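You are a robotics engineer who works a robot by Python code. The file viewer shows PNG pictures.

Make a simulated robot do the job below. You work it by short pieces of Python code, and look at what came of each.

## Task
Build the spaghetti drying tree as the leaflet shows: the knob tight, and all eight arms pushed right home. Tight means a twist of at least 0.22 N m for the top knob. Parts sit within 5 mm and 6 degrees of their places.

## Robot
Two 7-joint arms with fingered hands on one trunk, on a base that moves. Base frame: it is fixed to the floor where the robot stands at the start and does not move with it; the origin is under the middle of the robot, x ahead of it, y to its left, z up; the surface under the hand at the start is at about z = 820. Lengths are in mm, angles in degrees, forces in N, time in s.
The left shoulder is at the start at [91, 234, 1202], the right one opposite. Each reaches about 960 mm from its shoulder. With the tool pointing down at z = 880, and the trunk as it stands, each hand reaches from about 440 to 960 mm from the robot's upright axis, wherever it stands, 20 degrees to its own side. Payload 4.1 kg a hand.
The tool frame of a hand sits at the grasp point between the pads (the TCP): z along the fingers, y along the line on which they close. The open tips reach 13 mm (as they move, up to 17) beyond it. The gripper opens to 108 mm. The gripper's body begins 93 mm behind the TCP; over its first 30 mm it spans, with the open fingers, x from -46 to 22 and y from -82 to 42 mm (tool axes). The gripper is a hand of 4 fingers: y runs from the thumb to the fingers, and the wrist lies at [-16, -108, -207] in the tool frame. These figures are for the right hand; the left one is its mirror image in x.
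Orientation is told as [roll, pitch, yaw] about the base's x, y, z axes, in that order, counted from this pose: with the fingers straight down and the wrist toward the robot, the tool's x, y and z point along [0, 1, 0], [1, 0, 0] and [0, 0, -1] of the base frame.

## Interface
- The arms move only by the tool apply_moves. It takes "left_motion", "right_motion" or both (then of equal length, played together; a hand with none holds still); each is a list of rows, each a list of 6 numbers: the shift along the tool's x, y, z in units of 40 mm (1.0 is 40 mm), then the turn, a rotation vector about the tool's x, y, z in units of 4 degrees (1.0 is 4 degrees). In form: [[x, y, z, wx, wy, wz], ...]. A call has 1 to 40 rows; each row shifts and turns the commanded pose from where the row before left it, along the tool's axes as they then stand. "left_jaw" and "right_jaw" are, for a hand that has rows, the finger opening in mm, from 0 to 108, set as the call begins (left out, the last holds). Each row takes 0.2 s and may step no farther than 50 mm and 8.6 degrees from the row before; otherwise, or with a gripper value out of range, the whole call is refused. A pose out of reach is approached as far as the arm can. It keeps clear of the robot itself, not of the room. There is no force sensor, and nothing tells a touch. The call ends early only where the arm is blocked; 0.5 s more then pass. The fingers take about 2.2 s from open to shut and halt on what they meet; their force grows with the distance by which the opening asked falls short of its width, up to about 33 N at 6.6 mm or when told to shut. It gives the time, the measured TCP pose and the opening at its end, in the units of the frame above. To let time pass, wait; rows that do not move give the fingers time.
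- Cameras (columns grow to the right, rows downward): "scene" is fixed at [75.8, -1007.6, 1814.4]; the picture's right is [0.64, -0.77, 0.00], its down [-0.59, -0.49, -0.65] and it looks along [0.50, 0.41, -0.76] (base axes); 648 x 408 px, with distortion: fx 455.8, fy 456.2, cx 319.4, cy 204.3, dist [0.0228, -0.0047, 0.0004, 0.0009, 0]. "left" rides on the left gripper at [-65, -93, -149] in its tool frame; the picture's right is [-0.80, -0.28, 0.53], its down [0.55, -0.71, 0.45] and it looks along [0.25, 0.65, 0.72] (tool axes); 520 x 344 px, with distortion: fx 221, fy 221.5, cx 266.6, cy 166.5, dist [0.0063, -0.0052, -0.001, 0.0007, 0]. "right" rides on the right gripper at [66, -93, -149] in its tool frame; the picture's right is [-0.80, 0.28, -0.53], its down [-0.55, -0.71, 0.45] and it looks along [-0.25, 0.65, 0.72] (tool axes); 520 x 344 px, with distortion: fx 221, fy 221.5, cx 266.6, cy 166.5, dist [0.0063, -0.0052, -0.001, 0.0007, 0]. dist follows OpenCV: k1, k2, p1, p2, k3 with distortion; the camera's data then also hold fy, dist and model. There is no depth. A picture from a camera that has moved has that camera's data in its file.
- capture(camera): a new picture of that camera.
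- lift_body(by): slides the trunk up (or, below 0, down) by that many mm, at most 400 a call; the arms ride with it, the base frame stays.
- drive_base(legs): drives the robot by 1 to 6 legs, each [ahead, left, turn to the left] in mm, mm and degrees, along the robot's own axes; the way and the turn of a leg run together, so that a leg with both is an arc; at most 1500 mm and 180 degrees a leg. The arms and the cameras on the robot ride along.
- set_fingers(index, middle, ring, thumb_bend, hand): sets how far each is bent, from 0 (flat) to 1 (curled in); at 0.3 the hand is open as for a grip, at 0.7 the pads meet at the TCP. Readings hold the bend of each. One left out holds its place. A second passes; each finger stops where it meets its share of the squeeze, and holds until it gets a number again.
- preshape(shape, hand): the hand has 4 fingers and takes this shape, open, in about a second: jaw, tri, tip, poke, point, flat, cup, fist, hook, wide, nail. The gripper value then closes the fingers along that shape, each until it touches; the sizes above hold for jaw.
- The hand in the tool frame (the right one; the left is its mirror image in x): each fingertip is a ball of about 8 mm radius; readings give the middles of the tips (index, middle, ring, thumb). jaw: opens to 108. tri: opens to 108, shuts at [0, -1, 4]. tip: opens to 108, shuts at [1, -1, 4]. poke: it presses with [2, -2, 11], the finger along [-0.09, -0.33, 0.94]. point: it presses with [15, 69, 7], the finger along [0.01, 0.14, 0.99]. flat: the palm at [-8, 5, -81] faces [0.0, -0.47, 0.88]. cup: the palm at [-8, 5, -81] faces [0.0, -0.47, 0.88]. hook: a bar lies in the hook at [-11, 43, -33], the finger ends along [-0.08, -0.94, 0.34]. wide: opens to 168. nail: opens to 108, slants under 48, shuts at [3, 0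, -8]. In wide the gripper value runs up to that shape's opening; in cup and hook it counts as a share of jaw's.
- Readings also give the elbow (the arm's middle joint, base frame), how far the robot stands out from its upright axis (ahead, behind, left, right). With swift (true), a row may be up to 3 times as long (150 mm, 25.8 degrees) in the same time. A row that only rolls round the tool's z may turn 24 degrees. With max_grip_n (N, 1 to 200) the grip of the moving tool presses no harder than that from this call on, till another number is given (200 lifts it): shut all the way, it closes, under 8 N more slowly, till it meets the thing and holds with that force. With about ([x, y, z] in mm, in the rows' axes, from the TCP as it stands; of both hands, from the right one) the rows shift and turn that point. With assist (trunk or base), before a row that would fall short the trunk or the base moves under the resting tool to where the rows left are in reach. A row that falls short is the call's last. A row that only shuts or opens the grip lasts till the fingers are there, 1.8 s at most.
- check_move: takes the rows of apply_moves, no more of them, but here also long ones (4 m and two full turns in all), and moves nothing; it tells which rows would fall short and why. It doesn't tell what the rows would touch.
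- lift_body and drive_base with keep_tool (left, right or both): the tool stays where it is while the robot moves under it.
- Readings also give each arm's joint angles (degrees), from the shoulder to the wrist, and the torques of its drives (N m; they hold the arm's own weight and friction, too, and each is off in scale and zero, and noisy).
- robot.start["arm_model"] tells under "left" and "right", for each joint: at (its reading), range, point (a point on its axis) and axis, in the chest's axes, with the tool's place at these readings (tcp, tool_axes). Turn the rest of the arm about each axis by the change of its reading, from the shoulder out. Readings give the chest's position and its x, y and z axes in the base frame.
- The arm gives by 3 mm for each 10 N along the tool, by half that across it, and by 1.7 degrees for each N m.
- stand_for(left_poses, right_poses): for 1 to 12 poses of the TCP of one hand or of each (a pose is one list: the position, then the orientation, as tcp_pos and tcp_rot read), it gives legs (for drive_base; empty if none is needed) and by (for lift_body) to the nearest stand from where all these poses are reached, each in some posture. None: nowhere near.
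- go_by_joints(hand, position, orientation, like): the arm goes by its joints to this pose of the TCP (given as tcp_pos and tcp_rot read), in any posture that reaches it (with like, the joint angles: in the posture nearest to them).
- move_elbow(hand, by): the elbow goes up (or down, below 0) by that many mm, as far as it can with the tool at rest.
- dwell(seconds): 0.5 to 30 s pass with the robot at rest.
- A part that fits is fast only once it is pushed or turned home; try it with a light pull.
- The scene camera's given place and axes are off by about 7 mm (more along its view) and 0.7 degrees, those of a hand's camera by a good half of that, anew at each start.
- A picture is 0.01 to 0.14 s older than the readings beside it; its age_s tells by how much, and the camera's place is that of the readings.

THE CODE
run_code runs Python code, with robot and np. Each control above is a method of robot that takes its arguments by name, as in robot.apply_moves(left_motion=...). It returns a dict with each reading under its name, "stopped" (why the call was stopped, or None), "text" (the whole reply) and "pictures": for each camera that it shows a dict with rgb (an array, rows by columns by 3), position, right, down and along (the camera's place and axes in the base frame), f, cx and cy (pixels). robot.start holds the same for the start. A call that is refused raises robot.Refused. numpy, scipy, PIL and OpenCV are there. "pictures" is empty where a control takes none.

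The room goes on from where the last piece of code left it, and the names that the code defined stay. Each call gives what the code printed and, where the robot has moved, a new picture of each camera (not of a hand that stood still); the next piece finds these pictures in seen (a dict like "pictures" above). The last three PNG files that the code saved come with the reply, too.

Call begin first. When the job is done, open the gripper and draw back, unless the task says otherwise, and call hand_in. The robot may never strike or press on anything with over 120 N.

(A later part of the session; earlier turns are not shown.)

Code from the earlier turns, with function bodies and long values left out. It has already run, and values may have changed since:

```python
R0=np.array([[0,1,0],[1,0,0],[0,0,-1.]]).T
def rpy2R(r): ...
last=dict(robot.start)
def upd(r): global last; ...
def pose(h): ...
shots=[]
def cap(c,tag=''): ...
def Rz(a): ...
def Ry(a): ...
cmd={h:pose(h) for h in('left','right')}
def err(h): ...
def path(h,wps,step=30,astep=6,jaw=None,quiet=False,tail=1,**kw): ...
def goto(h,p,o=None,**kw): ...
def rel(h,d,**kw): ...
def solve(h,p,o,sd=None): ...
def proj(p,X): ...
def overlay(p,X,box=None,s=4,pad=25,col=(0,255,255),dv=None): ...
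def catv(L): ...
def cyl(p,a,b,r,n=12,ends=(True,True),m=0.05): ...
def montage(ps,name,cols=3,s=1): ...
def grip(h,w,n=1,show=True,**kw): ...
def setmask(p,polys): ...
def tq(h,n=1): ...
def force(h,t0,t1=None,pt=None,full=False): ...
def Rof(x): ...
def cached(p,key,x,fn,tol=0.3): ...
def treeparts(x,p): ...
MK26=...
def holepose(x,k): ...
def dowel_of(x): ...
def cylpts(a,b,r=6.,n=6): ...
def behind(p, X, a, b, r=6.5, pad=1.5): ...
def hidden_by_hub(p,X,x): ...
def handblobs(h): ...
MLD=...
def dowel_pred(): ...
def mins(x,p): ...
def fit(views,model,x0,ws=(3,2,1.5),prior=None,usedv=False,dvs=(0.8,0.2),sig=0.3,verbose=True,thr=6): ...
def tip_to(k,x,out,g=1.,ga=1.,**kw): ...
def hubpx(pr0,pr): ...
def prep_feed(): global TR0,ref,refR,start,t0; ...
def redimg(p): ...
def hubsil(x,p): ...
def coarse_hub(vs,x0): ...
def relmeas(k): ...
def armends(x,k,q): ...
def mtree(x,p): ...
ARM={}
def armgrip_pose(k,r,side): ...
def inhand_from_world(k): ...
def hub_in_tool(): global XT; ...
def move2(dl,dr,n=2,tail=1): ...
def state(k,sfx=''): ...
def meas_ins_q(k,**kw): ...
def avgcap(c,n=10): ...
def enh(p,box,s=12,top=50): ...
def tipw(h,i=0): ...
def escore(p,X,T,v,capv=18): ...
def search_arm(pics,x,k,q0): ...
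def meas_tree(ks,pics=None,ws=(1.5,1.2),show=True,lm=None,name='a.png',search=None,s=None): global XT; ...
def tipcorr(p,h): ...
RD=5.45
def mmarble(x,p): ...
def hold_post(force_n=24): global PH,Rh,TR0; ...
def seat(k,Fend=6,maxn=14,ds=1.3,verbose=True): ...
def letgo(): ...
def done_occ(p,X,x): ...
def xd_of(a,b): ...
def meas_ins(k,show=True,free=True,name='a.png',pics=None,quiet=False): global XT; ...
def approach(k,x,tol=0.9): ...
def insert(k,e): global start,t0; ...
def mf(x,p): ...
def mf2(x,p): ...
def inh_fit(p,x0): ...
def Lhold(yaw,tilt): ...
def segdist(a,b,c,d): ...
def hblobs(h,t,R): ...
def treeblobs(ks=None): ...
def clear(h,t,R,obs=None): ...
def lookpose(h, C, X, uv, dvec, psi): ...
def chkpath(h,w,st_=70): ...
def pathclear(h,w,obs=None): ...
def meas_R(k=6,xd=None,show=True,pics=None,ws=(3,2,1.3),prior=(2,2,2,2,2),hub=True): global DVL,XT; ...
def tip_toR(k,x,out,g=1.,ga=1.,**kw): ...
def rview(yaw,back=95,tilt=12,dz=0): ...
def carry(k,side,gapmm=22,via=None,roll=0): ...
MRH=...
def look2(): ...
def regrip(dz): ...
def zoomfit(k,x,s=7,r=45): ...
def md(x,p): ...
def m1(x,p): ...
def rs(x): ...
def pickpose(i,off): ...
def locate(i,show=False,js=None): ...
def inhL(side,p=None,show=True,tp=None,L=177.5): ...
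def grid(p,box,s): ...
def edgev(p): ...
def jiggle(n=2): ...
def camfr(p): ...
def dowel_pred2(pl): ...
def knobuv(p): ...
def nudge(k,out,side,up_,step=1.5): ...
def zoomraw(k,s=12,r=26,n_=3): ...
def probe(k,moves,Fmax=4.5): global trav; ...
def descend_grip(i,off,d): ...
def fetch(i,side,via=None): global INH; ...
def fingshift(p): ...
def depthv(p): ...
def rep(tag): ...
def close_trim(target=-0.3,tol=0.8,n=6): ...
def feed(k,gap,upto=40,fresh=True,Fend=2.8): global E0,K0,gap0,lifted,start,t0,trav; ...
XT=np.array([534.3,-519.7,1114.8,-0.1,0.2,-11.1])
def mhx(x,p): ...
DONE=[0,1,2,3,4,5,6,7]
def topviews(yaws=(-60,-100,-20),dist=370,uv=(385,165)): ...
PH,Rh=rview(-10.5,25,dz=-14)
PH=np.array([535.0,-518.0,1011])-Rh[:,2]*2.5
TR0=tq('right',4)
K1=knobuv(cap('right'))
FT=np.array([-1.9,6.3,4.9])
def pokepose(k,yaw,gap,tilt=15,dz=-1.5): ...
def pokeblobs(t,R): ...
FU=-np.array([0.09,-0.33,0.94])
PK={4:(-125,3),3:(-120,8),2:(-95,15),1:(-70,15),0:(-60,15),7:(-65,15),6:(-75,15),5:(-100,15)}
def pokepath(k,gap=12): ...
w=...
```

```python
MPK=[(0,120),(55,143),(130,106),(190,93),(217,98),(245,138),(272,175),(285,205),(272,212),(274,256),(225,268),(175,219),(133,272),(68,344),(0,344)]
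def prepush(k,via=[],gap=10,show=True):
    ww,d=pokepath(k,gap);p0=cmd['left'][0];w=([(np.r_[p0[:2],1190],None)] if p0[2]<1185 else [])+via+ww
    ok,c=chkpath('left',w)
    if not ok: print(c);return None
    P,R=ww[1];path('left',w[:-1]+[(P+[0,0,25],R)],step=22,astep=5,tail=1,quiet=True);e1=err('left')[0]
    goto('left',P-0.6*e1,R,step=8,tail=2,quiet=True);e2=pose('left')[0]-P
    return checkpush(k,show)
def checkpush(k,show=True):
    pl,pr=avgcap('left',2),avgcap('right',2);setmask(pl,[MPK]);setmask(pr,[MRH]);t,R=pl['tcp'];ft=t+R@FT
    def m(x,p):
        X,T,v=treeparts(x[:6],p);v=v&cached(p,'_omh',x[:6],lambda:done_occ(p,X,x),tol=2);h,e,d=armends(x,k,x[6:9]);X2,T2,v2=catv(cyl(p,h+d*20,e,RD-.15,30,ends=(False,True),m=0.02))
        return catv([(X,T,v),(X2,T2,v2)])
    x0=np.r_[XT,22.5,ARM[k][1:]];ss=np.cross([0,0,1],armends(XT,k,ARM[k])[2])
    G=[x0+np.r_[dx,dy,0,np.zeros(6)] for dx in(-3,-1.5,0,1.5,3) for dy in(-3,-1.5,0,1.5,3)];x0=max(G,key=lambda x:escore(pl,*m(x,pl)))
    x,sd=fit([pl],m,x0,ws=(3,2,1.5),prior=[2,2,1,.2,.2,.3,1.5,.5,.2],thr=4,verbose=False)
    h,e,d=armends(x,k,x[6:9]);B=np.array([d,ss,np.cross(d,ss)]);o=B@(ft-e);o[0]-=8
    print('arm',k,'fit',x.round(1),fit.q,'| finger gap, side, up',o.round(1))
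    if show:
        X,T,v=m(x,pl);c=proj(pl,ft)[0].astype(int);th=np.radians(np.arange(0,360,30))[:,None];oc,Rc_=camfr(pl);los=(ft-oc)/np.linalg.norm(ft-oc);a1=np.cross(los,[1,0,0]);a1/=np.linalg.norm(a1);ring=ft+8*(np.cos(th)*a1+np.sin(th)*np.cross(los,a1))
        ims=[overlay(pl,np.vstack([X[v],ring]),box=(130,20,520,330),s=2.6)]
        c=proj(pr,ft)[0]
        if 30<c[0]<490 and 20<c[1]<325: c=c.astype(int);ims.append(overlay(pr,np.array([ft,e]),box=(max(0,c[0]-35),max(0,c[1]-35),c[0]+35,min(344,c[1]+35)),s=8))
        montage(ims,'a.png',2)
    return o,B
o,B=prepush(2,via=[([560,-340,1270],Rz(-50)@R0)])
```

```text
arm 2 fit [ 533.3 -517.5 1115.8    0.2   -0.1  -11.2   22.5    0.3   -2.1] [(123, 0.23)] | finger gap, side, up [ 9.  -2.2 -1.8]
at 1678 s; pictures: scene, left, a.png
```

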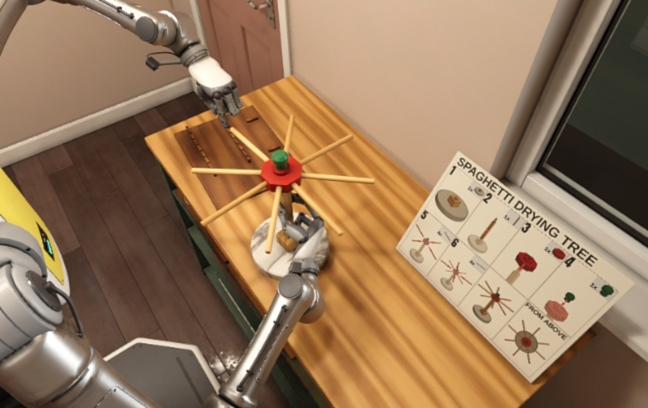

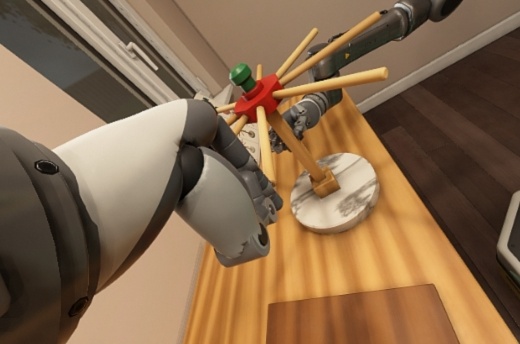

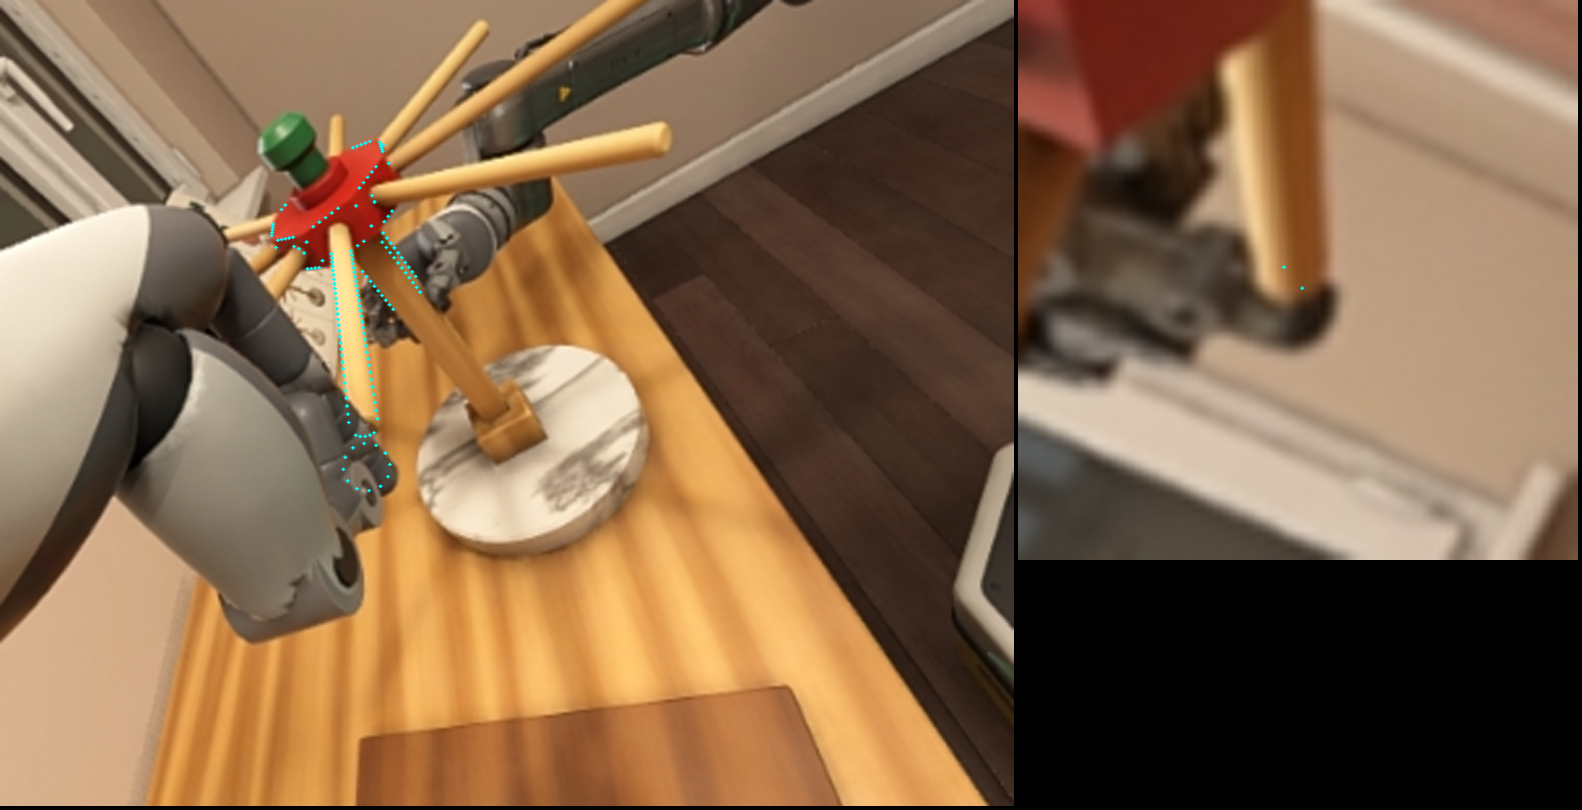

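```python
def push(k,o,B,Fend=9,g=0.5):
    K2=knobuv(cap('right'));pa=avgcap('right',2)
    rel('left',-B[0]*max(0,o[0]-5)-g*o[1]*B[1]-g*(o[2]+1)*B[2],step=2.5,tail=1,quiet=True);t0=tq('left',4);tr=-min(o[0],5);out=[];p=cap('right');kc=XT[:3]+[0,0,30];kv=proj(p,kc-B[0])[0]-proj(p,kc)[0]
    for i in range(20):
        rel('left',-B[0]*1.4+B[2]*0.12,step=1.5,tail=1,quiet=True);tr+=1.4;T=[last['left_joint torques']];kn=knobuv(cap('right'))-K2;T.append(last['left_joint torques']);del shots[-1:]
        F=B@force('left',t0,np.mean(T,0));out.append('%.1f: F %.1f %.1f %.1f hub %.1f'%(tr,*F,kn@kv/(kv@kv)))
        if F[0]<-Fend or np.abs(F[1:]).max()>4 or tr>17: break
    print('\n'.join(out));pm=cap('left')
    rel('left',B[0]*(tr+2),step=1.5,tail=0,quiet=True);rel('left',B[0]*8,step=4,tail=2,quiet=True);pb=avgcap('right',2);print('knob after',(knobuv(pb)-K2).round(1))
    return pa,pm,pb
pa,pm,pb=push(2,o,B);o2,_=checkpush(2,show=False)
montage([pm['rgb'][50:280,180:400],pa['rgb'][40:300,60:280],pb['rgb'][40:300,60:280]],'a.png',3,2.4)
```

```text
-3.6: F -0.5 0.2 -0.4 hub -0.1
-2.2: F 0.9 0.8 1.6 hub -0.1
-0.8: F -0.1 0.2 0.3 hub 0.0
0.6: F 0.4 0.6 1.0 hub -0.0
2.0: F 0.5 0.4 0.7 hub -0.0
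3.4: F -0.8 -0.6 -1.0 hub -0.1
4.8: F -0.7 -0.2 -0.6 hub 0.0
6.2: F -0.1 0.3 0.2 hub 0.0
7.6: F -1.3 0.1 -0.2 hub 0.5
9.0: F -3.5 -0.6 -2.2 hub 0.7
10.4: F -3.8 -0.6 -2.2 hub 0.7
11.8: F -2.7 0.3 -0.8 hub 0.4
13.2: F -3.3 -0.0 -1.1 hub 1.1
14.6: F -0.1 -1.2 -0.1 hub 0.1
16.0: F -0.3 -0.7 -0.7 hub -0.3
17.4: F 0.3 -0.4 0.4 hub -0.4
knob after [-1.1  1.1]
arm 2 fit [ 535.1 -516.4 1115.5    0.1   -0.1  -11.    21.     1.1   -2.3] [(84, 0.22)] | finger gap, side, up [ 7.4 -2.2  0.7]
at 1698 s; pictures: scene, a.png
```

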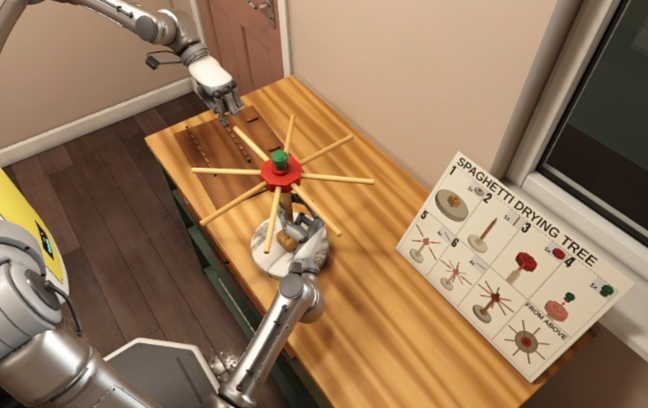

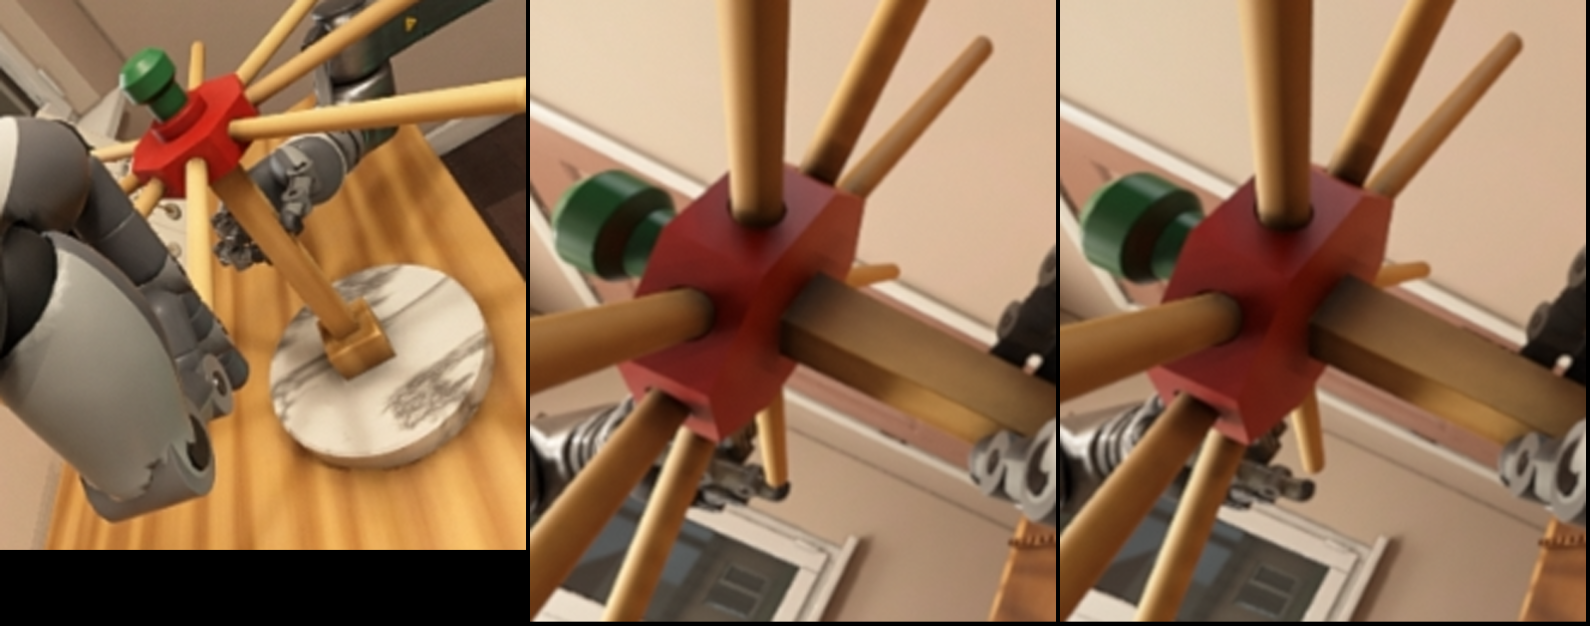

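```python
rel('left',B[0]*6+[0,0,95],step=12,tail=0,quiet=True)
upd(robot.preshape(shape='tri',hand='left'));grip('left',30,2,max_grip_n=8)
def gripose(k,side,r=93,dz=2.0):
    h,e,d=armends(XT,k,ARM[k]);R=rpy2R([0,0,XT[5]+45*k-90*side]);return h+d*r+[0,0,dz],R
def meas1(k,side,pl=None,pr=None,show=True,mask=None,blob=True):
    global XT
    pl=pl or avgcap('left',2);pr=pr or avgcap('right',2);setmask(pl,[mask or MK26]);setmask(pr,[MRH]);pr['blobs']=handblobs('left') if blob else [];pl['dvs']=(.01,.003);pr['dvs']=(2,.3)
    for p in(pl,pr):
        for kk in('dv','_omh','_otr','_oa'): p.pop(kk,None)
    x,sd=fit([pl,pr],mhx,XT,ws=(4,2.5,1.5),prior=[2.5,2.5,2,.6,.6,1.5],usedv=True,verbose=False,thr=5);XT=x[:6].copy();pl['dv']=x[6:12];pr['dv']=x[12:18];q1=fit.q
    def ma(q,p):
        h,e,d=armends(XT,k,q);X,T,v=catv(cyl(p,h+d*5,e,RD-.15,36,ends=(False,True),m=0.02))
        def occ():
            vv=~hidden_by_hub(p,X,XT)
            for j in DONE:
                if j!=k: a,b,_=armends(XT,j,ARM[j]);vv&=~behind(p,X,a,b,pad=2)
            for A,B_,r in p.get('blobs',[]): vv&=~behind(p,X,A,B_,r)
            return vv
        return X,T,v&cached(p,'_oa',np.zeros(1),occ)
    q0=np.array(ARM[k],float);ma(q0,pl);ma(q0,pr)
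    q0=max([np.array([q0[0],a,b]) for a in np.arange(-3.6,3.7,.4) for b in np.arange(-3,2.1,.5)],key=lambda q:escore(pl,*ma(q,pl))+escore(pr,*ma(q,pr)))
    def es(q):
        X,T,v=ma(q,pl);v=v.copy();v[:72]=False;return escore(pl,X,T,v)
    q0=max([np.r_[dd,q0[1:]] for dd in np.arange(17,28,.4)],key=es)
    q,sd=fit([pl,pr],ma,q0,ws=(1.8,1.3),prior=[1.5,.7,.7],verbose=False,thr=4);ARM[k]=q[:3].copy()
    print('hub',XT.round(1),q1,'| arm',k,ARM[k].round(1),fit.q)
    if show:
        ims=[]
        for p,b in((pl,(110,30,520,344)),(pr,(20,20,280,334))):
            X1,_,v1=mhx(XT,p);X2,_,v2=ma(ARM[k],p);ims.append(overlay(p,np.vstack([X1[v1],X2[v2]]),box=b,s=2.35))
        montage(ims,'a.png',2)
def hover(k,side,via=[],dz=35):
    P,R=gripose(k,side);p0=cmd['left'][0];w=([(np.r_[p0[:2],1205],None)] if p0[2]<1200 else [])+via+[(np.r_[P[:2],1205],R),(P+[0,0,dz],R)]
    ok,c=chkpath('left',w+[(P,R),(P-armends(XT,k,ARM[k])[2]*12,R)]);print(c[:100],pathclear('left',w))
    if ok: path('left',w,step=22,astep=5,tail=2,quiet=True)
    return ok
if hover(2,1): meas1(2,1)
```

```text
left w 29.1 tips [[-9.1, 22.7, 4.0], [9.2, 22.6, 3.5], [27.8, -8.1, -58.9], [0.9, -23.5, 2.9]] bend [0.59, 0.59, 0.95, 0.6]
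every row is in reach [78, 80, 17]
hub [ 532.9 -518.5 1114.7    0.2   -0.4  -11.7] [(43, 0.08), (72, 0.14)] | arm 2 [20.6 -2.9 -2.3] [(26, 0.23), (55, 0.32)]
at 1709 s; pictures: scene, left, a.png
```

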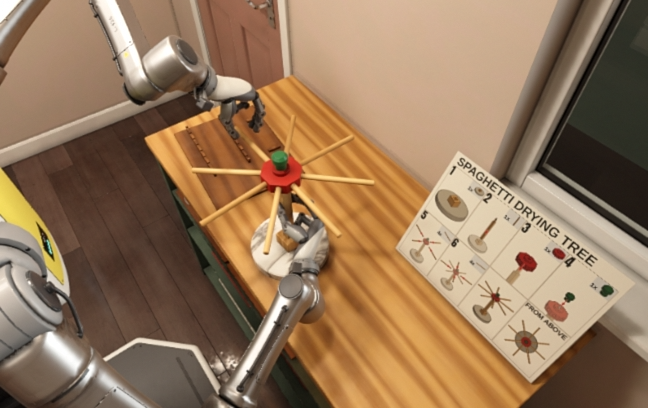

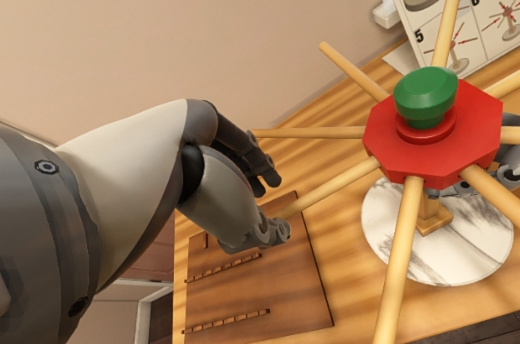

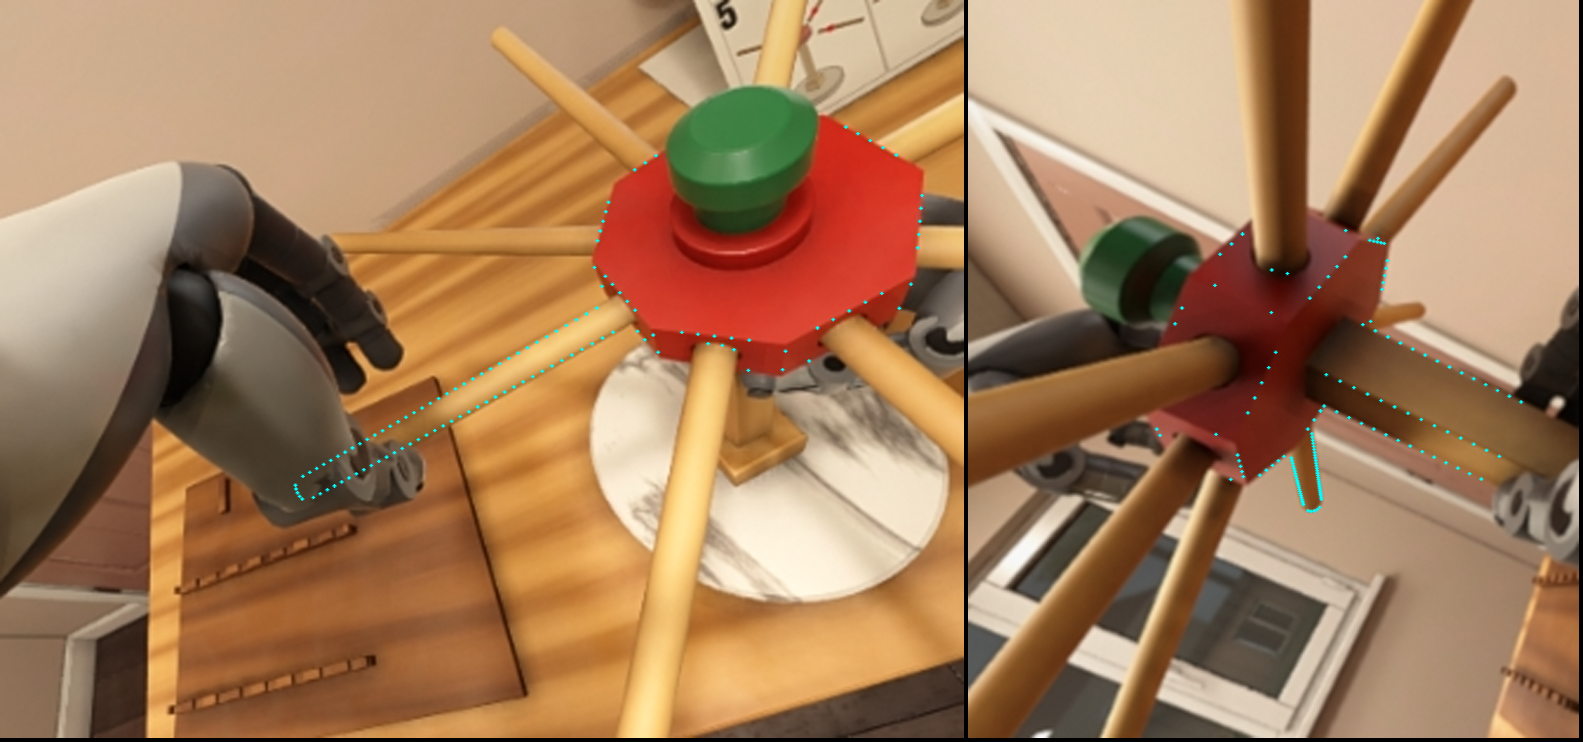

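```python
def gripit(k,side):
    P,R=gripose(k,side,dz=2.5);e1=err('left')[0];goto('left',P+[0,0,14]-0.5*e1,R,step=8,tail=1,quiet=True);e2=pose('left')[0]-(P+[0,0,14])
    goto('left',P-0.5*e1-0.5*e2,R,step=4,tail=2,quiet=True);print('off',(pose('left')[0]-P).round(1));t0=tq('left',4)
    for j in range(4):
        grip('left',0,3,show=False,max_grip_n=5);grip('left',0,2,show=False,max_grip_n=11);p=avgcap('left',2);dv_=depthv(p);print('closed: depth',dv_,fingshift(p),'w',last['left_grip_width'],'F',force('left',t0,tq('left',2)).round(1))
        if abs(dv_+0.2)<1.3: break
        grip('left',18,2,show=False,max_grip_n=8);rel('left',[0,0,-np.clip(dv_+0.2,-3,3)],step=2,tail=1,quiet=True)
    return t0
def centre(k,side,upd_=-0.4):
    q=ARM[k];h,n,up=holepose(XT,k);s=np.cross(up,n);rel('left',93*np.radians(-q[1])*s+93*np.radians(upd_-q[2])*up,step=1.5,tail=1,quiet=True)
def slide(k,t0,moves,Fend=7):
    h,n,up=holepose(XT,k);B=np.array([n,np.cross(up,n),up]);K2=knobuv(cap('right'));p=cap('right');kc=XT[:3]+[0,0,30];kv=proj(p,kc-n)[0]-proj(p,kc)[0];tr=0;out=[]
    for m in moves:
        rel('left',-n*m,step=1.5,tail=1,quiet=True);tr+=m;T=[last['left_joint torques']];kn=knobuv(cap('right'))-K2;T.append(last['left_joint torques']);del shots[-1:]
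        F=B@force('left',t0,np.mean(T,0));out.append('%.1f: F %.1f %.1f %.1f knob %.1f %.1f w %.1f'%(tr,*F,*kn,last['left_grip_width']))
        if abs(F[0])>Fend or np.abs(F[1:]).max()>4: break
    print('\n'.join(out));return F
t0=gripit(2,1);meas1(2,1,mask=MLD,show=False);centre(2,1);meas1(2,1,mask=MLD)
```

```text
off [-0.3 -1.5  0.6]
closed: depth -1.91 (array([1. , 2.5]), np.float32(0.7186695)) w 7.2 F [ 0.1 -0.7 -0.5]
closed: depth -1.1 (array([1.75, 3.75]), np.float32(0.59363973)) w 4.2 F [ 0.4 -0.7 -1.2]
hub [ 533.1 -519.1 1113.6    0.3   -0.3  -11.8] [(38, 0.11), (72, 0.17)] | arm 2 [17.9 -3.1 -2.8] [(28, 0.2), (20, 0.23)]
hub [ 533.4 -519.  1113.8    0.4   -0.5  -11.3] [(43, 0.09), (73, 0.14)] | arm 2 [22.5  0.  -0.5] [(27, 0.19), (30, 0.32)]
at 1722 s; pictures: scene, left, a.png
```

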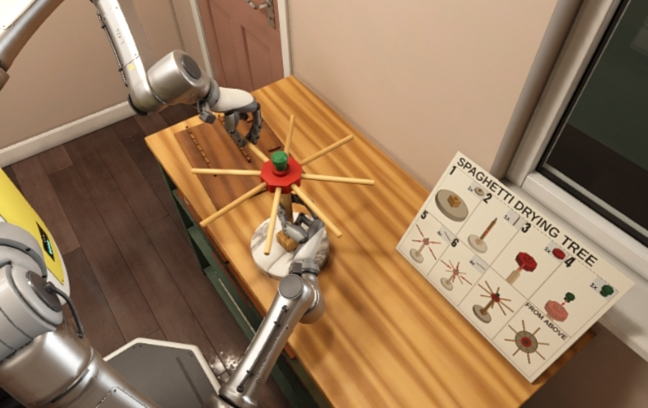

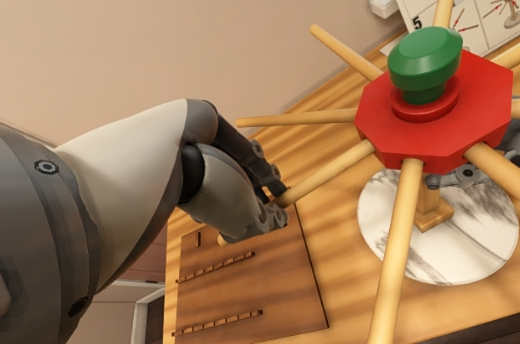

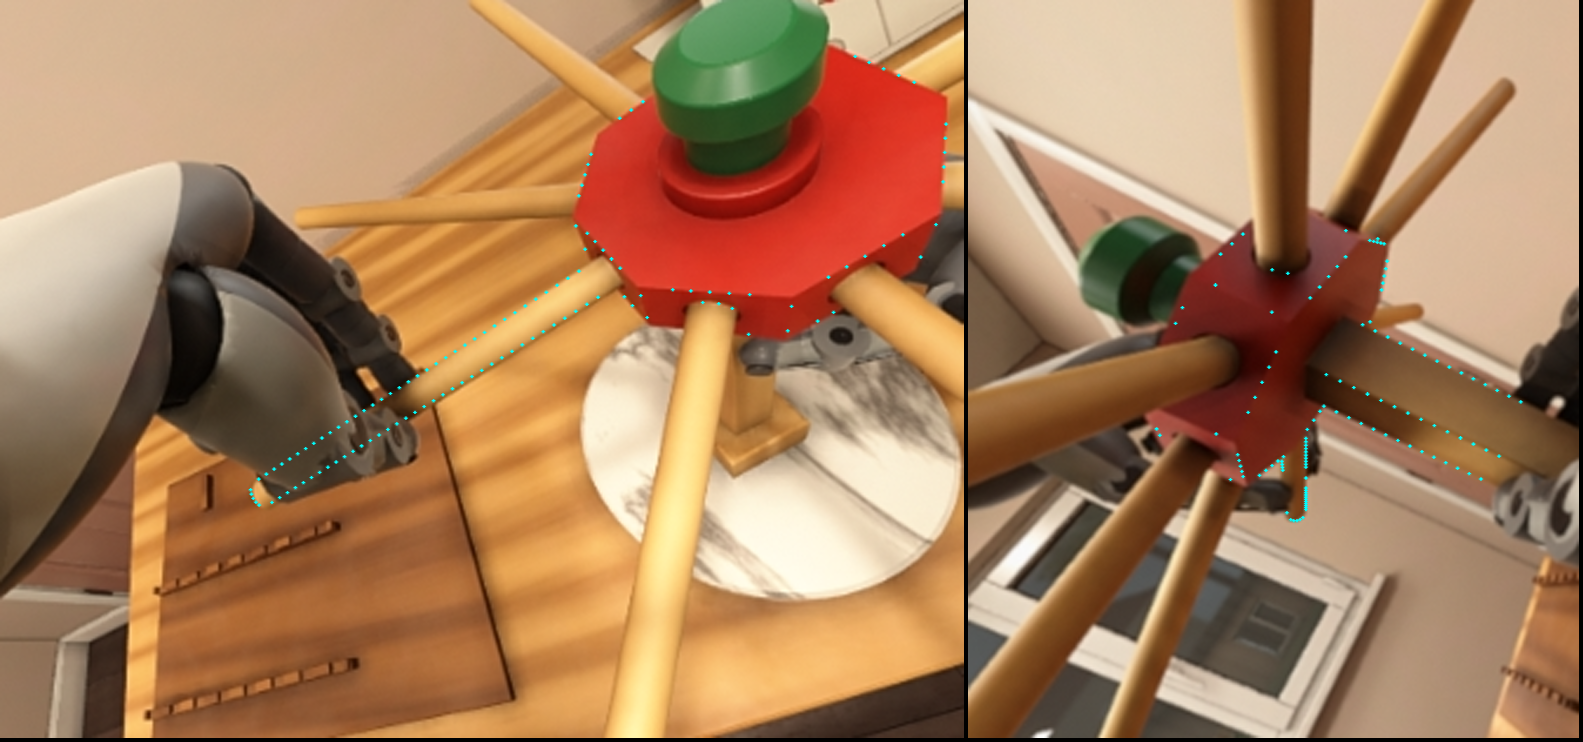

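```python
F=slide(2,t0,[1.0]*12);meas1(2,1,mask=MLD,show=False)
```

```text
1.0: F -1.9 -0.4 -0.6 knob -0.1 -0.4 w 4.0
2.0: F -2.1 0.1 0.1 knob -0.1 -0.7 w 4.0
3.0: F -3.1 0.5 -0.0 knob 0.1 -1.5 w 4.2
4.0: F -4.3 -1.5 -1.6 knob 0.1 -2.0 w 3.7
5.0: F -4.9 -0.2 -0.4 knob 0.1 -2.4 w 3.7
6.0: F -5.7 -0.5 -0.7 knob 0.1 -2.7 w 3.7
7.0: F -7.3 0.3 -0.7 knob 0.2 -2.8 w 3.7
hub [ 533.6 -519.8 1115.1    1.4   -0.6  -10.1] [(14, 0.17), (76, 0.19)] | arm 2 [28.3 -0.1 -2.8] [(31, 0.61), (15, 0.33)]
at 1728 s; pictures: scene, left
```

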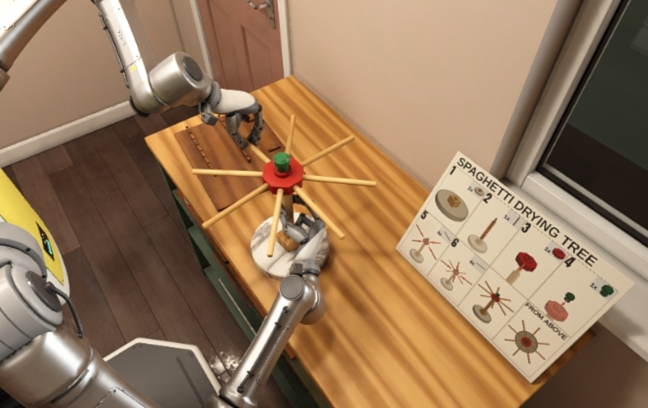

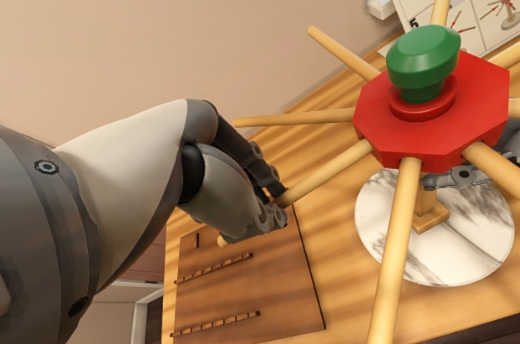

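```python
XT=np.array([533.4,-519,1114.2,0.3,-0.4,-11.3]);ARM[2]=np.array([23.3,0,-0.5])
F=slide(2,t0,[-2,-2,-2,-1.5,-1.5,-1.5,-1.5]+[1]*14,Fend=5)
```

```text
-2.0: F -4.2 -0.3 -0.5 knob 0.0 0.5 w 3.7
-4.0: F -3.2 -1.1 -1.8 knob -0.1 1.2 w 3.4
-6.0: F -1.8 -0.8 -1.5 knob -0.1 2.3 w 3.4
-7.5: F -0.3 0.2 -0.3 knob -0.1 2.4 w 3.3
-9.0: F -1.0 -1.2 -2.0 knob -0.0 2.8 w 3.3
-10.5: F -0.4 -0.4 -1.2 knob 0.1 2.7 w 3.3
-12.0: F -0.1 -0.0 -0.7 knob 0.1 2.7 w 3.3
-11.0: F -0.6 -0.2 -0.3 knob -0.0 2.7 w 3.3
-10.0: F -0.8 -0.6 -0.8 knob 0.0 2.5 w 3.3
-9.0: F -0.7 0.0 -0.5 knob -0.2 2.6 w 3.6
-8.0: F -0.6 0.8 0.3 knob -0.3 2.5 w 3.6
-7.0: F -1.4 -0.6 -0.9 knob -0.2 2.6 w 3.7
-6.0: F -1.5 -0.0 -0.6 knob -0.3 2.2 w 3.7
-5.0: F -2.4 -0.0 0.4 knob -0.1 1.7 w 3.7
-4.0: F -3.6 -0.0 0.0 knob -0.1 1.3 w 3.7
-3.0: F -4.2 -0.1 -0.9 knob -0.1 0.9 w 3.7
-2.0: F -4.5 0.0 -0.9 knob -0.3 0.5 w 5.5
-1.0: F -5.1 -0.8 -0.9 knob -0.2 0.5 w 4.9
at 1746 s; pictures: scene
```

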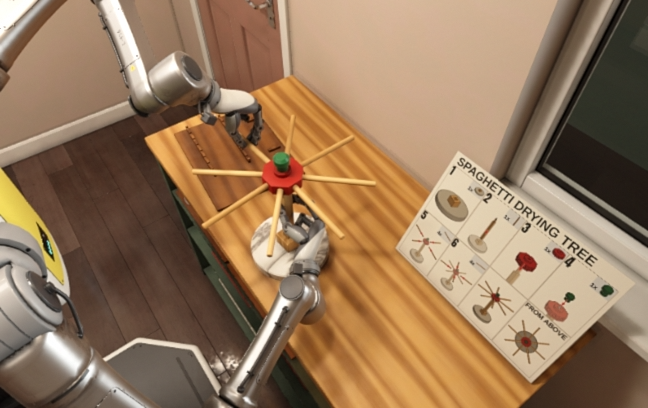

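```python
def release(k,back):
    h,n,up=holepose(XT,k);rel('left',n*back,step=1.5,tail=1,quiet=True);print('F at release',(np.array([n,np.cross(up,n),up])@force('left',t0,tq('left',2))).round(1))
    rel('left',[0,0,-1.5],step=1.5,tail=0,quiet=True)
    grip('left',28,2,show=False,max_grip_n=8);rel('left',[0,0,40],step=8,tail=1,quiet=True)
release(2,4);ARM[2]=np.array([23.3,0,-1.9])
if hover(6,-1,via=[([640,-520,1215],[0,0,-11])]):
    meas1(6,-1);t0=gripit(6,-1);meas1(6,-1,mask=MLD,show=False);centre(6,-1);meas1(6,-1,mask=MLD)
```

```text
F at release [-2.5 -1.1 -1.3]
every row is in reach [25, 65, 52, 16]
hub [ 532.5 -518.7 1114.4    0.2   -0.4  -11.7] [(54, 0.14), (77, 0.14)] | arm 6 [21.4 -2.3 -2.1] [(22, 0.17), (22, 0.14)]
off [ 0.9 -2.3  0.7]
closed: depth -2.51 (array([1.25, 4.  ]), np.float32(0.66988456)) w 6.1 F [-0.6 -0.  -0.5]
closed: depth -0.15 (array([0.5 , 2.25]), np.float32(0.6392784)) w 7.5 F [-0.5 -0.3 -0.9]
hub [ 532.4 -517.9 1114.9    0.1   -0.4  -11.8] [(58, 0.17), (77, 0.16)] | arm 6 [20.7 -3.2 -2.3] [(23, 0.11), (21, 0.09)]
hub [ 532.1 -519.3 1114.1    0.2   -0.2  -11.5] [(56, 0.17), (77, 0.14)] | arm 6 [21.4 -1.4  0.5] [(27, 0.18), (21, 0.42)]
at 1770 s; pictures: scene, left, a.png
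```

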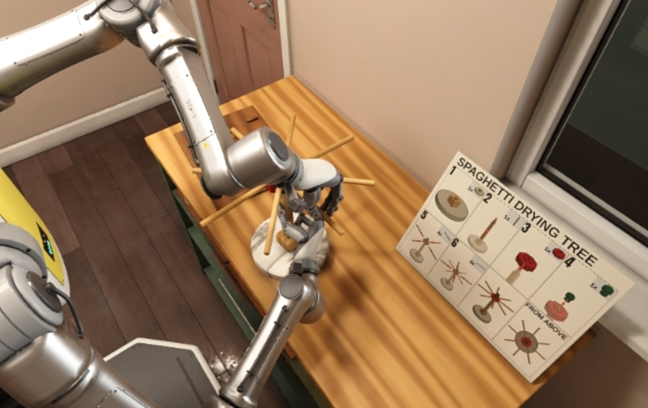

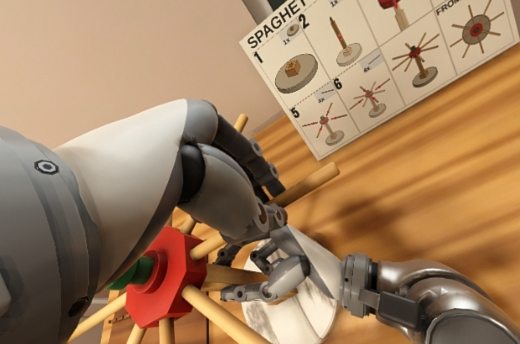

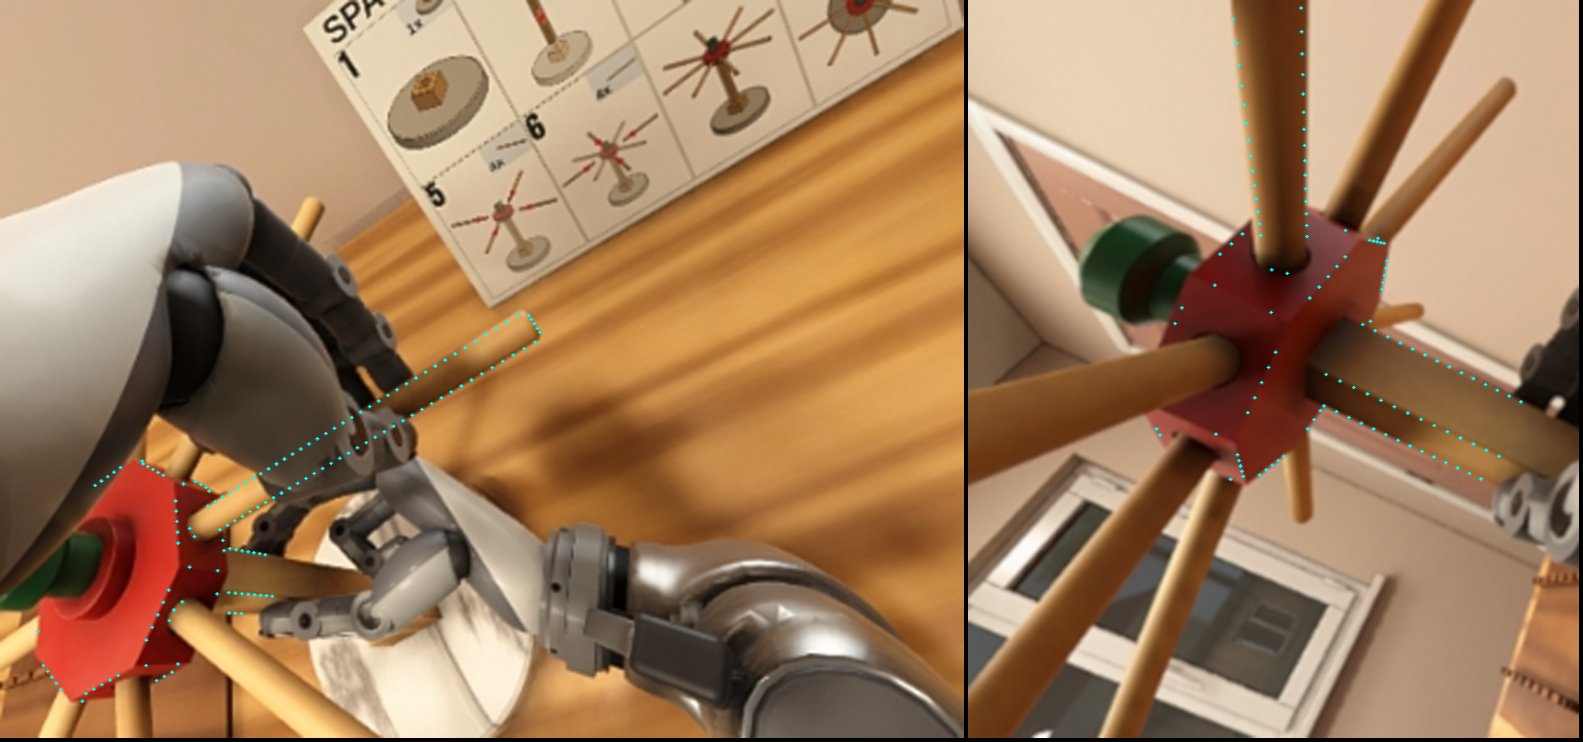

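```python
XS=XT.copy();centre(6,-1,upd_=0.)
F=slide(6,t0,[1.0]*14,Fend=6)
```

```text
1.0: F 0.4 0.1 0.3 knob 0.1 0.3 w 6.5
2.0: F 0.7 1.3 -1.3 knob 0.1 0.1 w 6.5
3.0: F 0.0 0.4 0.2 knob 0.2 0.6 w 6.6
4.0: F -0.7 0.7 -0.6 knob 0.3 1.2 w 7.3
5.0: F -1.9 -0.3 0.7 knob 0.4 1.2 w 7.4
6.0: F -2.2 0.6 -0.6 knob 0.4 1.5 w 7.4
7.0: F -3.7 0.5 -0.9 knob 0.4 2.4 w 7.0
8.0: F -3.5 -0.5 -0.2 knob 0.6 2.1 w 8.0
9.0: F -3.4 1.1 -2.0 knob 0.5 2.7 w 7.6
10.0: F -6.1 -0.8 -0.3 knob 0.6 3.3 w 6.8
at 1780 s; pictures: scene, right, left
```

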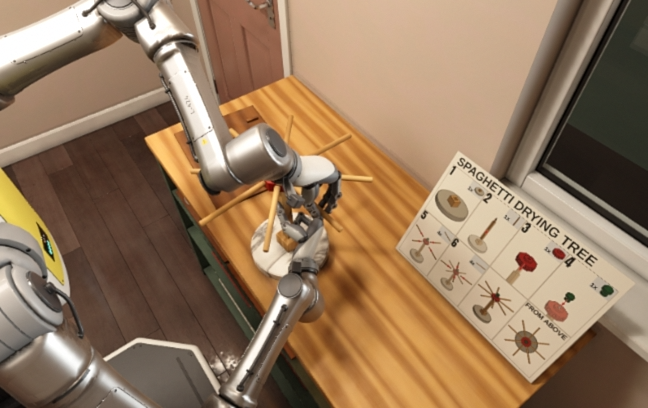

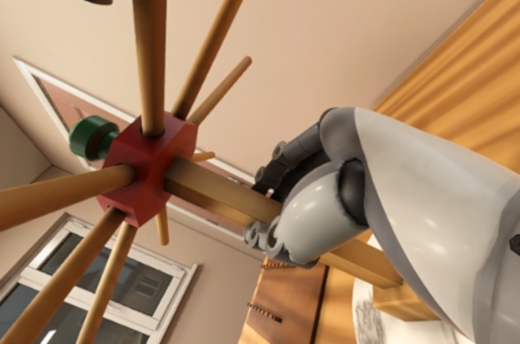

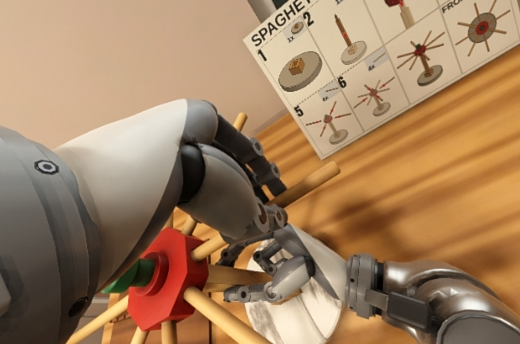

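```python
F=slide(6,t0,[-2,-2,-2,-2,-1.5,-1.5,-1.5]+[1]*16,Fend=5)
```

```text
-2.0: F -3.9 0.3 -0.7 knob -0.4 -0.6 w 7.0
-4.0: F -3.0 0.6 -0.5 knob -0.5 -1.1 w 7.6
-6.0: F -1.5 0.8 -0.5 knob -0.7 -1.8 w 7.5
-8.0: F 1.3 1.2 -1.1 knob -0.8 -2.8 w 7.6
-9.5: F 0.5 -0.4 0.7 knob -0.8 -2.6 w 7.1
-11.0: F 1.1 1.4 -1.5 knob -0.8 -2.8 w 7.1
-12.5: F 0.4 -0.6 1.2 knob -0.9 -2.7 w 7.1
-11.5: F 0.5 0.6 -0.4 knob -0.9 -2.6 w 7.4
-10.5: F 1.1 1.5 -1.2 knob -0.8 -2.6 w 7.4
-9.5: F 0.4 0.1 -0.0 knob -0.7 -2.7 w 7.4
-8.5: F 1.0 0.6 -1.1 knob -0.9 -2.6 w 7.4
-7.5: F 0.2 0.3 0.1 knob -0.8 -2.2 w 7.4
-6.5: F -0.7 0.5 -0.1 knob -0.6 -2.3 w 7.4
-5.5: F -1.5 0.0 -1.0 knob -0.9 -1.8 w 7.4
-4.5: F -2.2 0.5 -0.8 knob -0.6 -1.4 w 7.4
-3.5: F -2.5 0.2 -0.4 knob -0.5 -1.4 w 7.4
-2.5: F -2.5 0.8 -1.2 knob -0.7 -0.9 w 7.4
-1.5: F -4.2 0.2 -0.8 knob -0.6 -0.4 w 7.4
-0.5: F -5.4 0.8 -1.9 knob 0.5 -0.1 w 7.4
at 1799 s; pictures: scene
```

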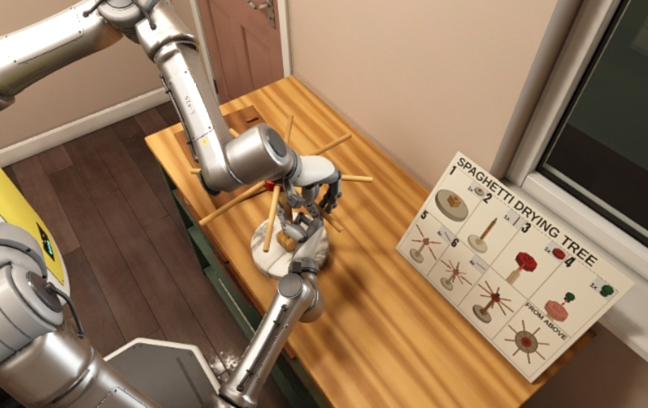

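```python
release(6,4);ARM[6]=np.array([23.3,0,-1.9]);XT=XS.copy()
if hover(4,-1,via=[([440,-580,1215],[0,0,-60])]):
    meas1(4,-1);t0=gripit(4,-1);meas1(4,-1,mask=MLD,show=False);centre(4,-1);meas1(4,-1,mask=MLD)
```

```text
F at release [-2.5  0.4 -0.7]
every row is in reach [22, 82, 82, 15]
hub [ 533.3 -520.4 1114.2    0.    -0.1  -11.3] [(57, 0.16), (74, 0.14)] | arm 4 [20.8  0.6 -2.7] [(29, 0.26), (24, 0.3)]
off [-0.3 -0.2  0.3]
closed: depth -1.33 (array([1., 3.]), np.float32(0.8585336)) w 5.9 F [ 0.  -0.9 -1.7]
hub [ 533.1 -520.3 1114.5   -0.1   -0.1  -11.2] [(62, 0.2), (75, 0.16)] | arm 4 [20.6  1.  -2.8] [(30, 0.13), (24, 0.35)]
hub [ 533.4 -520.1 1115.    -0.2   -0.2  -11.3] [(59, 0.17), (74, 0.15)] | arm 4 [21.  -0.4  0.3] [(29, 0.14), (21, 0.36)]
at 1817 s; pictures: scene, left, a.png
```

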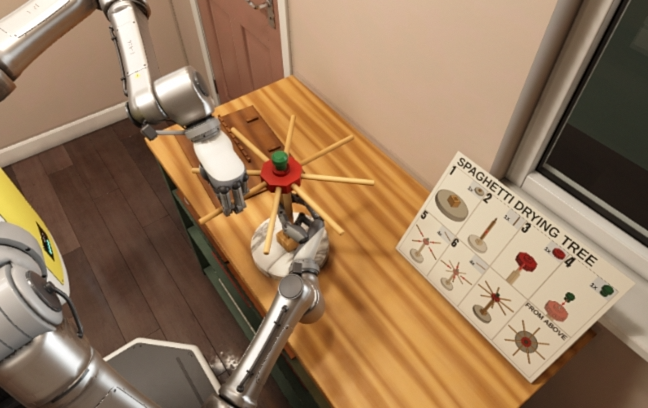

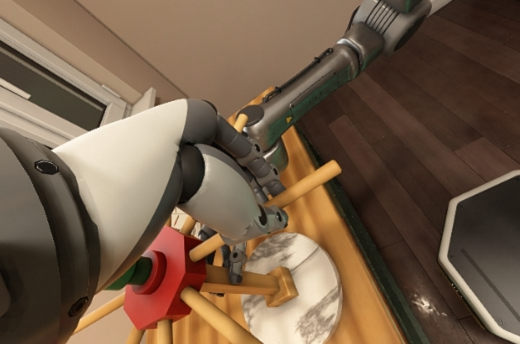

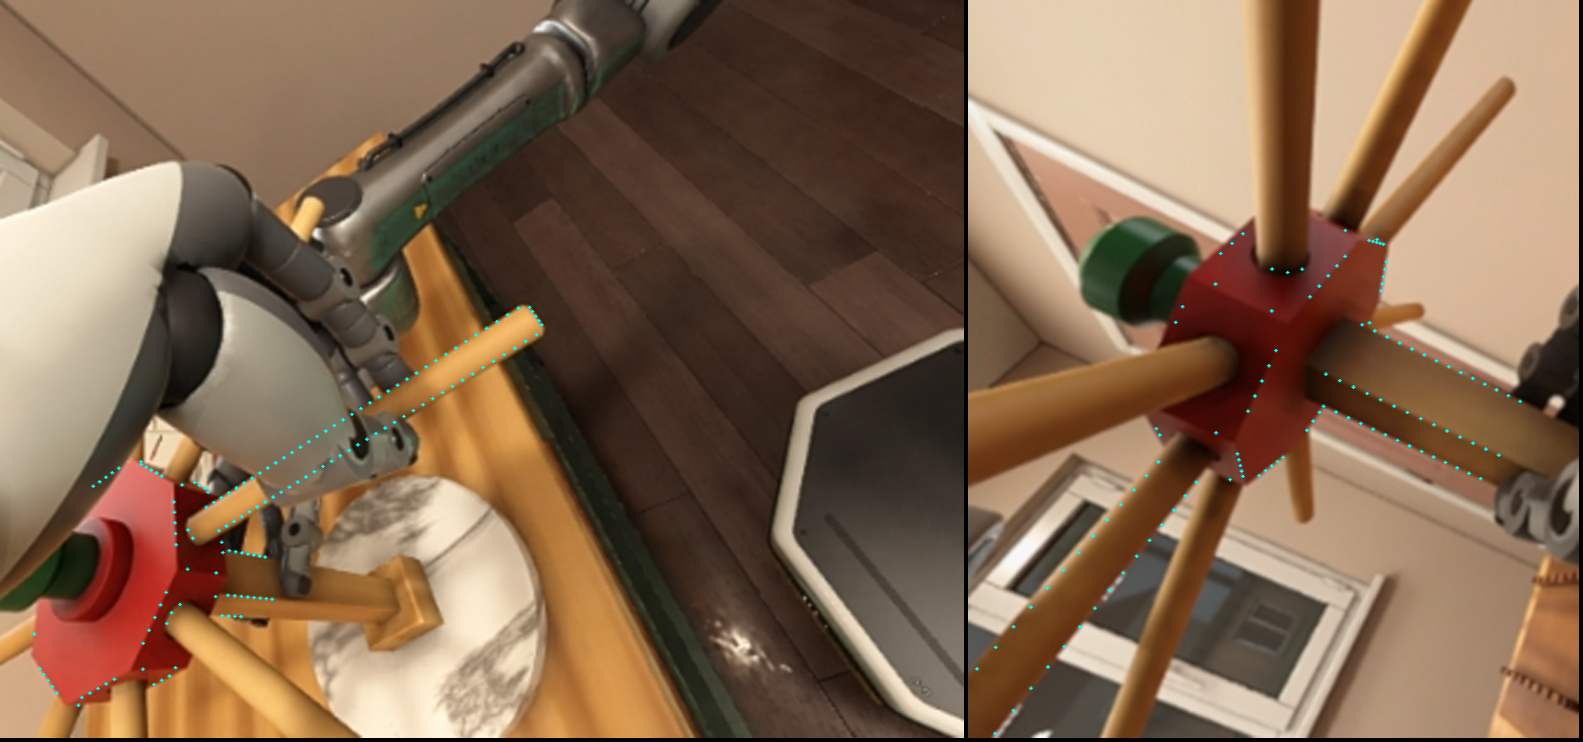

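```python
XS=XT.copy()
F=slide(4,t0,[1.0]*14,Fend=6);print('--')
if F[0]<-5: F=slide(4,t0,[-2,-2,-2,-1.5,-1.5,-1.5]+[1]*14,Fend=6)
```

```text
1.0: F -0.9 0.8 -1.2 knob 0.1 -0.1 w 6.8
2.0: F -0.4 0.3 -0.4 knob 0.1 -0.1 w 6.8
3.0: F -1.5 1.5 -1.3 knob 0.9 -0.3 w 5.6
4.0: F -2.3 0.2 -0.4 knob 1.7 -1.4 w 6.6
5.0: F -2.7 0.8 -0.9 knob 2.5 -2.0 w 5.9
6.0: F -2.9 0.8 -1.5 knob 2.6 -2.2 w 5.8
7.0: F -3.5 0.7 -0.6 knob 3.9 -3.3 w 4.4
8.0: F -4.5 0.5 -1.4 knob 3.7 -3.4 w 4.0
9.0: F -5.2 0.8 -1.0 knob 4.4 -3.8 w 5.0
10.0: F -5.4 1.1 -1.4 knob 5.1 -4.4 w 5.5
11.0: F -7.7 1.9 -2.5 knob 5.5 -5.0 w 5.7
--
-2.0: F -5.2 -0.3 -0.2 knob -0.4 0.6 w 5.7
-4.0: F -3.1 0.4 -1.1 knob -1.6 1.5 w 5.7
-6.0: F -1.4 0.5 -0.4 knob -4.0 3.2 w 5.1
-7.5: F -0.7 1.6 -1.6 knob -4.1 3.9 w 5.1
-9.0: F -0.2 1.0 -1.6 knob -4.8 4.7 w 4.8
-10.5: F -0.4 1.5 -1.6 knob -4.6 4.5 w 4.5
-9.5: F 0.0 0.6 -0.9 knob -4.7 4.4 w 4.8
-8.5: F -0.1 0.1 -0.4 knob -4.6 4.4 w 4.7
-7.5: F -1.1 1.3 -1.9 knob -3.1 3.8 w 5.6
-6.5: F -2.2 -0.4 0.2 knob -3.3 3.1 w 5.7
-5.5: F -4.1 1.2 -1.4 knob -2.5 2.5 w 6.4
-4.5: F -4.0 1.2 -1.4 knob -2.2 2.3 w 7.0
-3.5: F -4.8 0.7 -1.5 knob -1.6 2.0 w 6.4
-2.5: F -5.8 0.8 -1.5 knob -0.9 1.7 w 6.4
-1.5: F -6.1 1.2 -1.3 knob -0.9 1.6 w 7.0
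at 1842 s; pictures: scene, left
```

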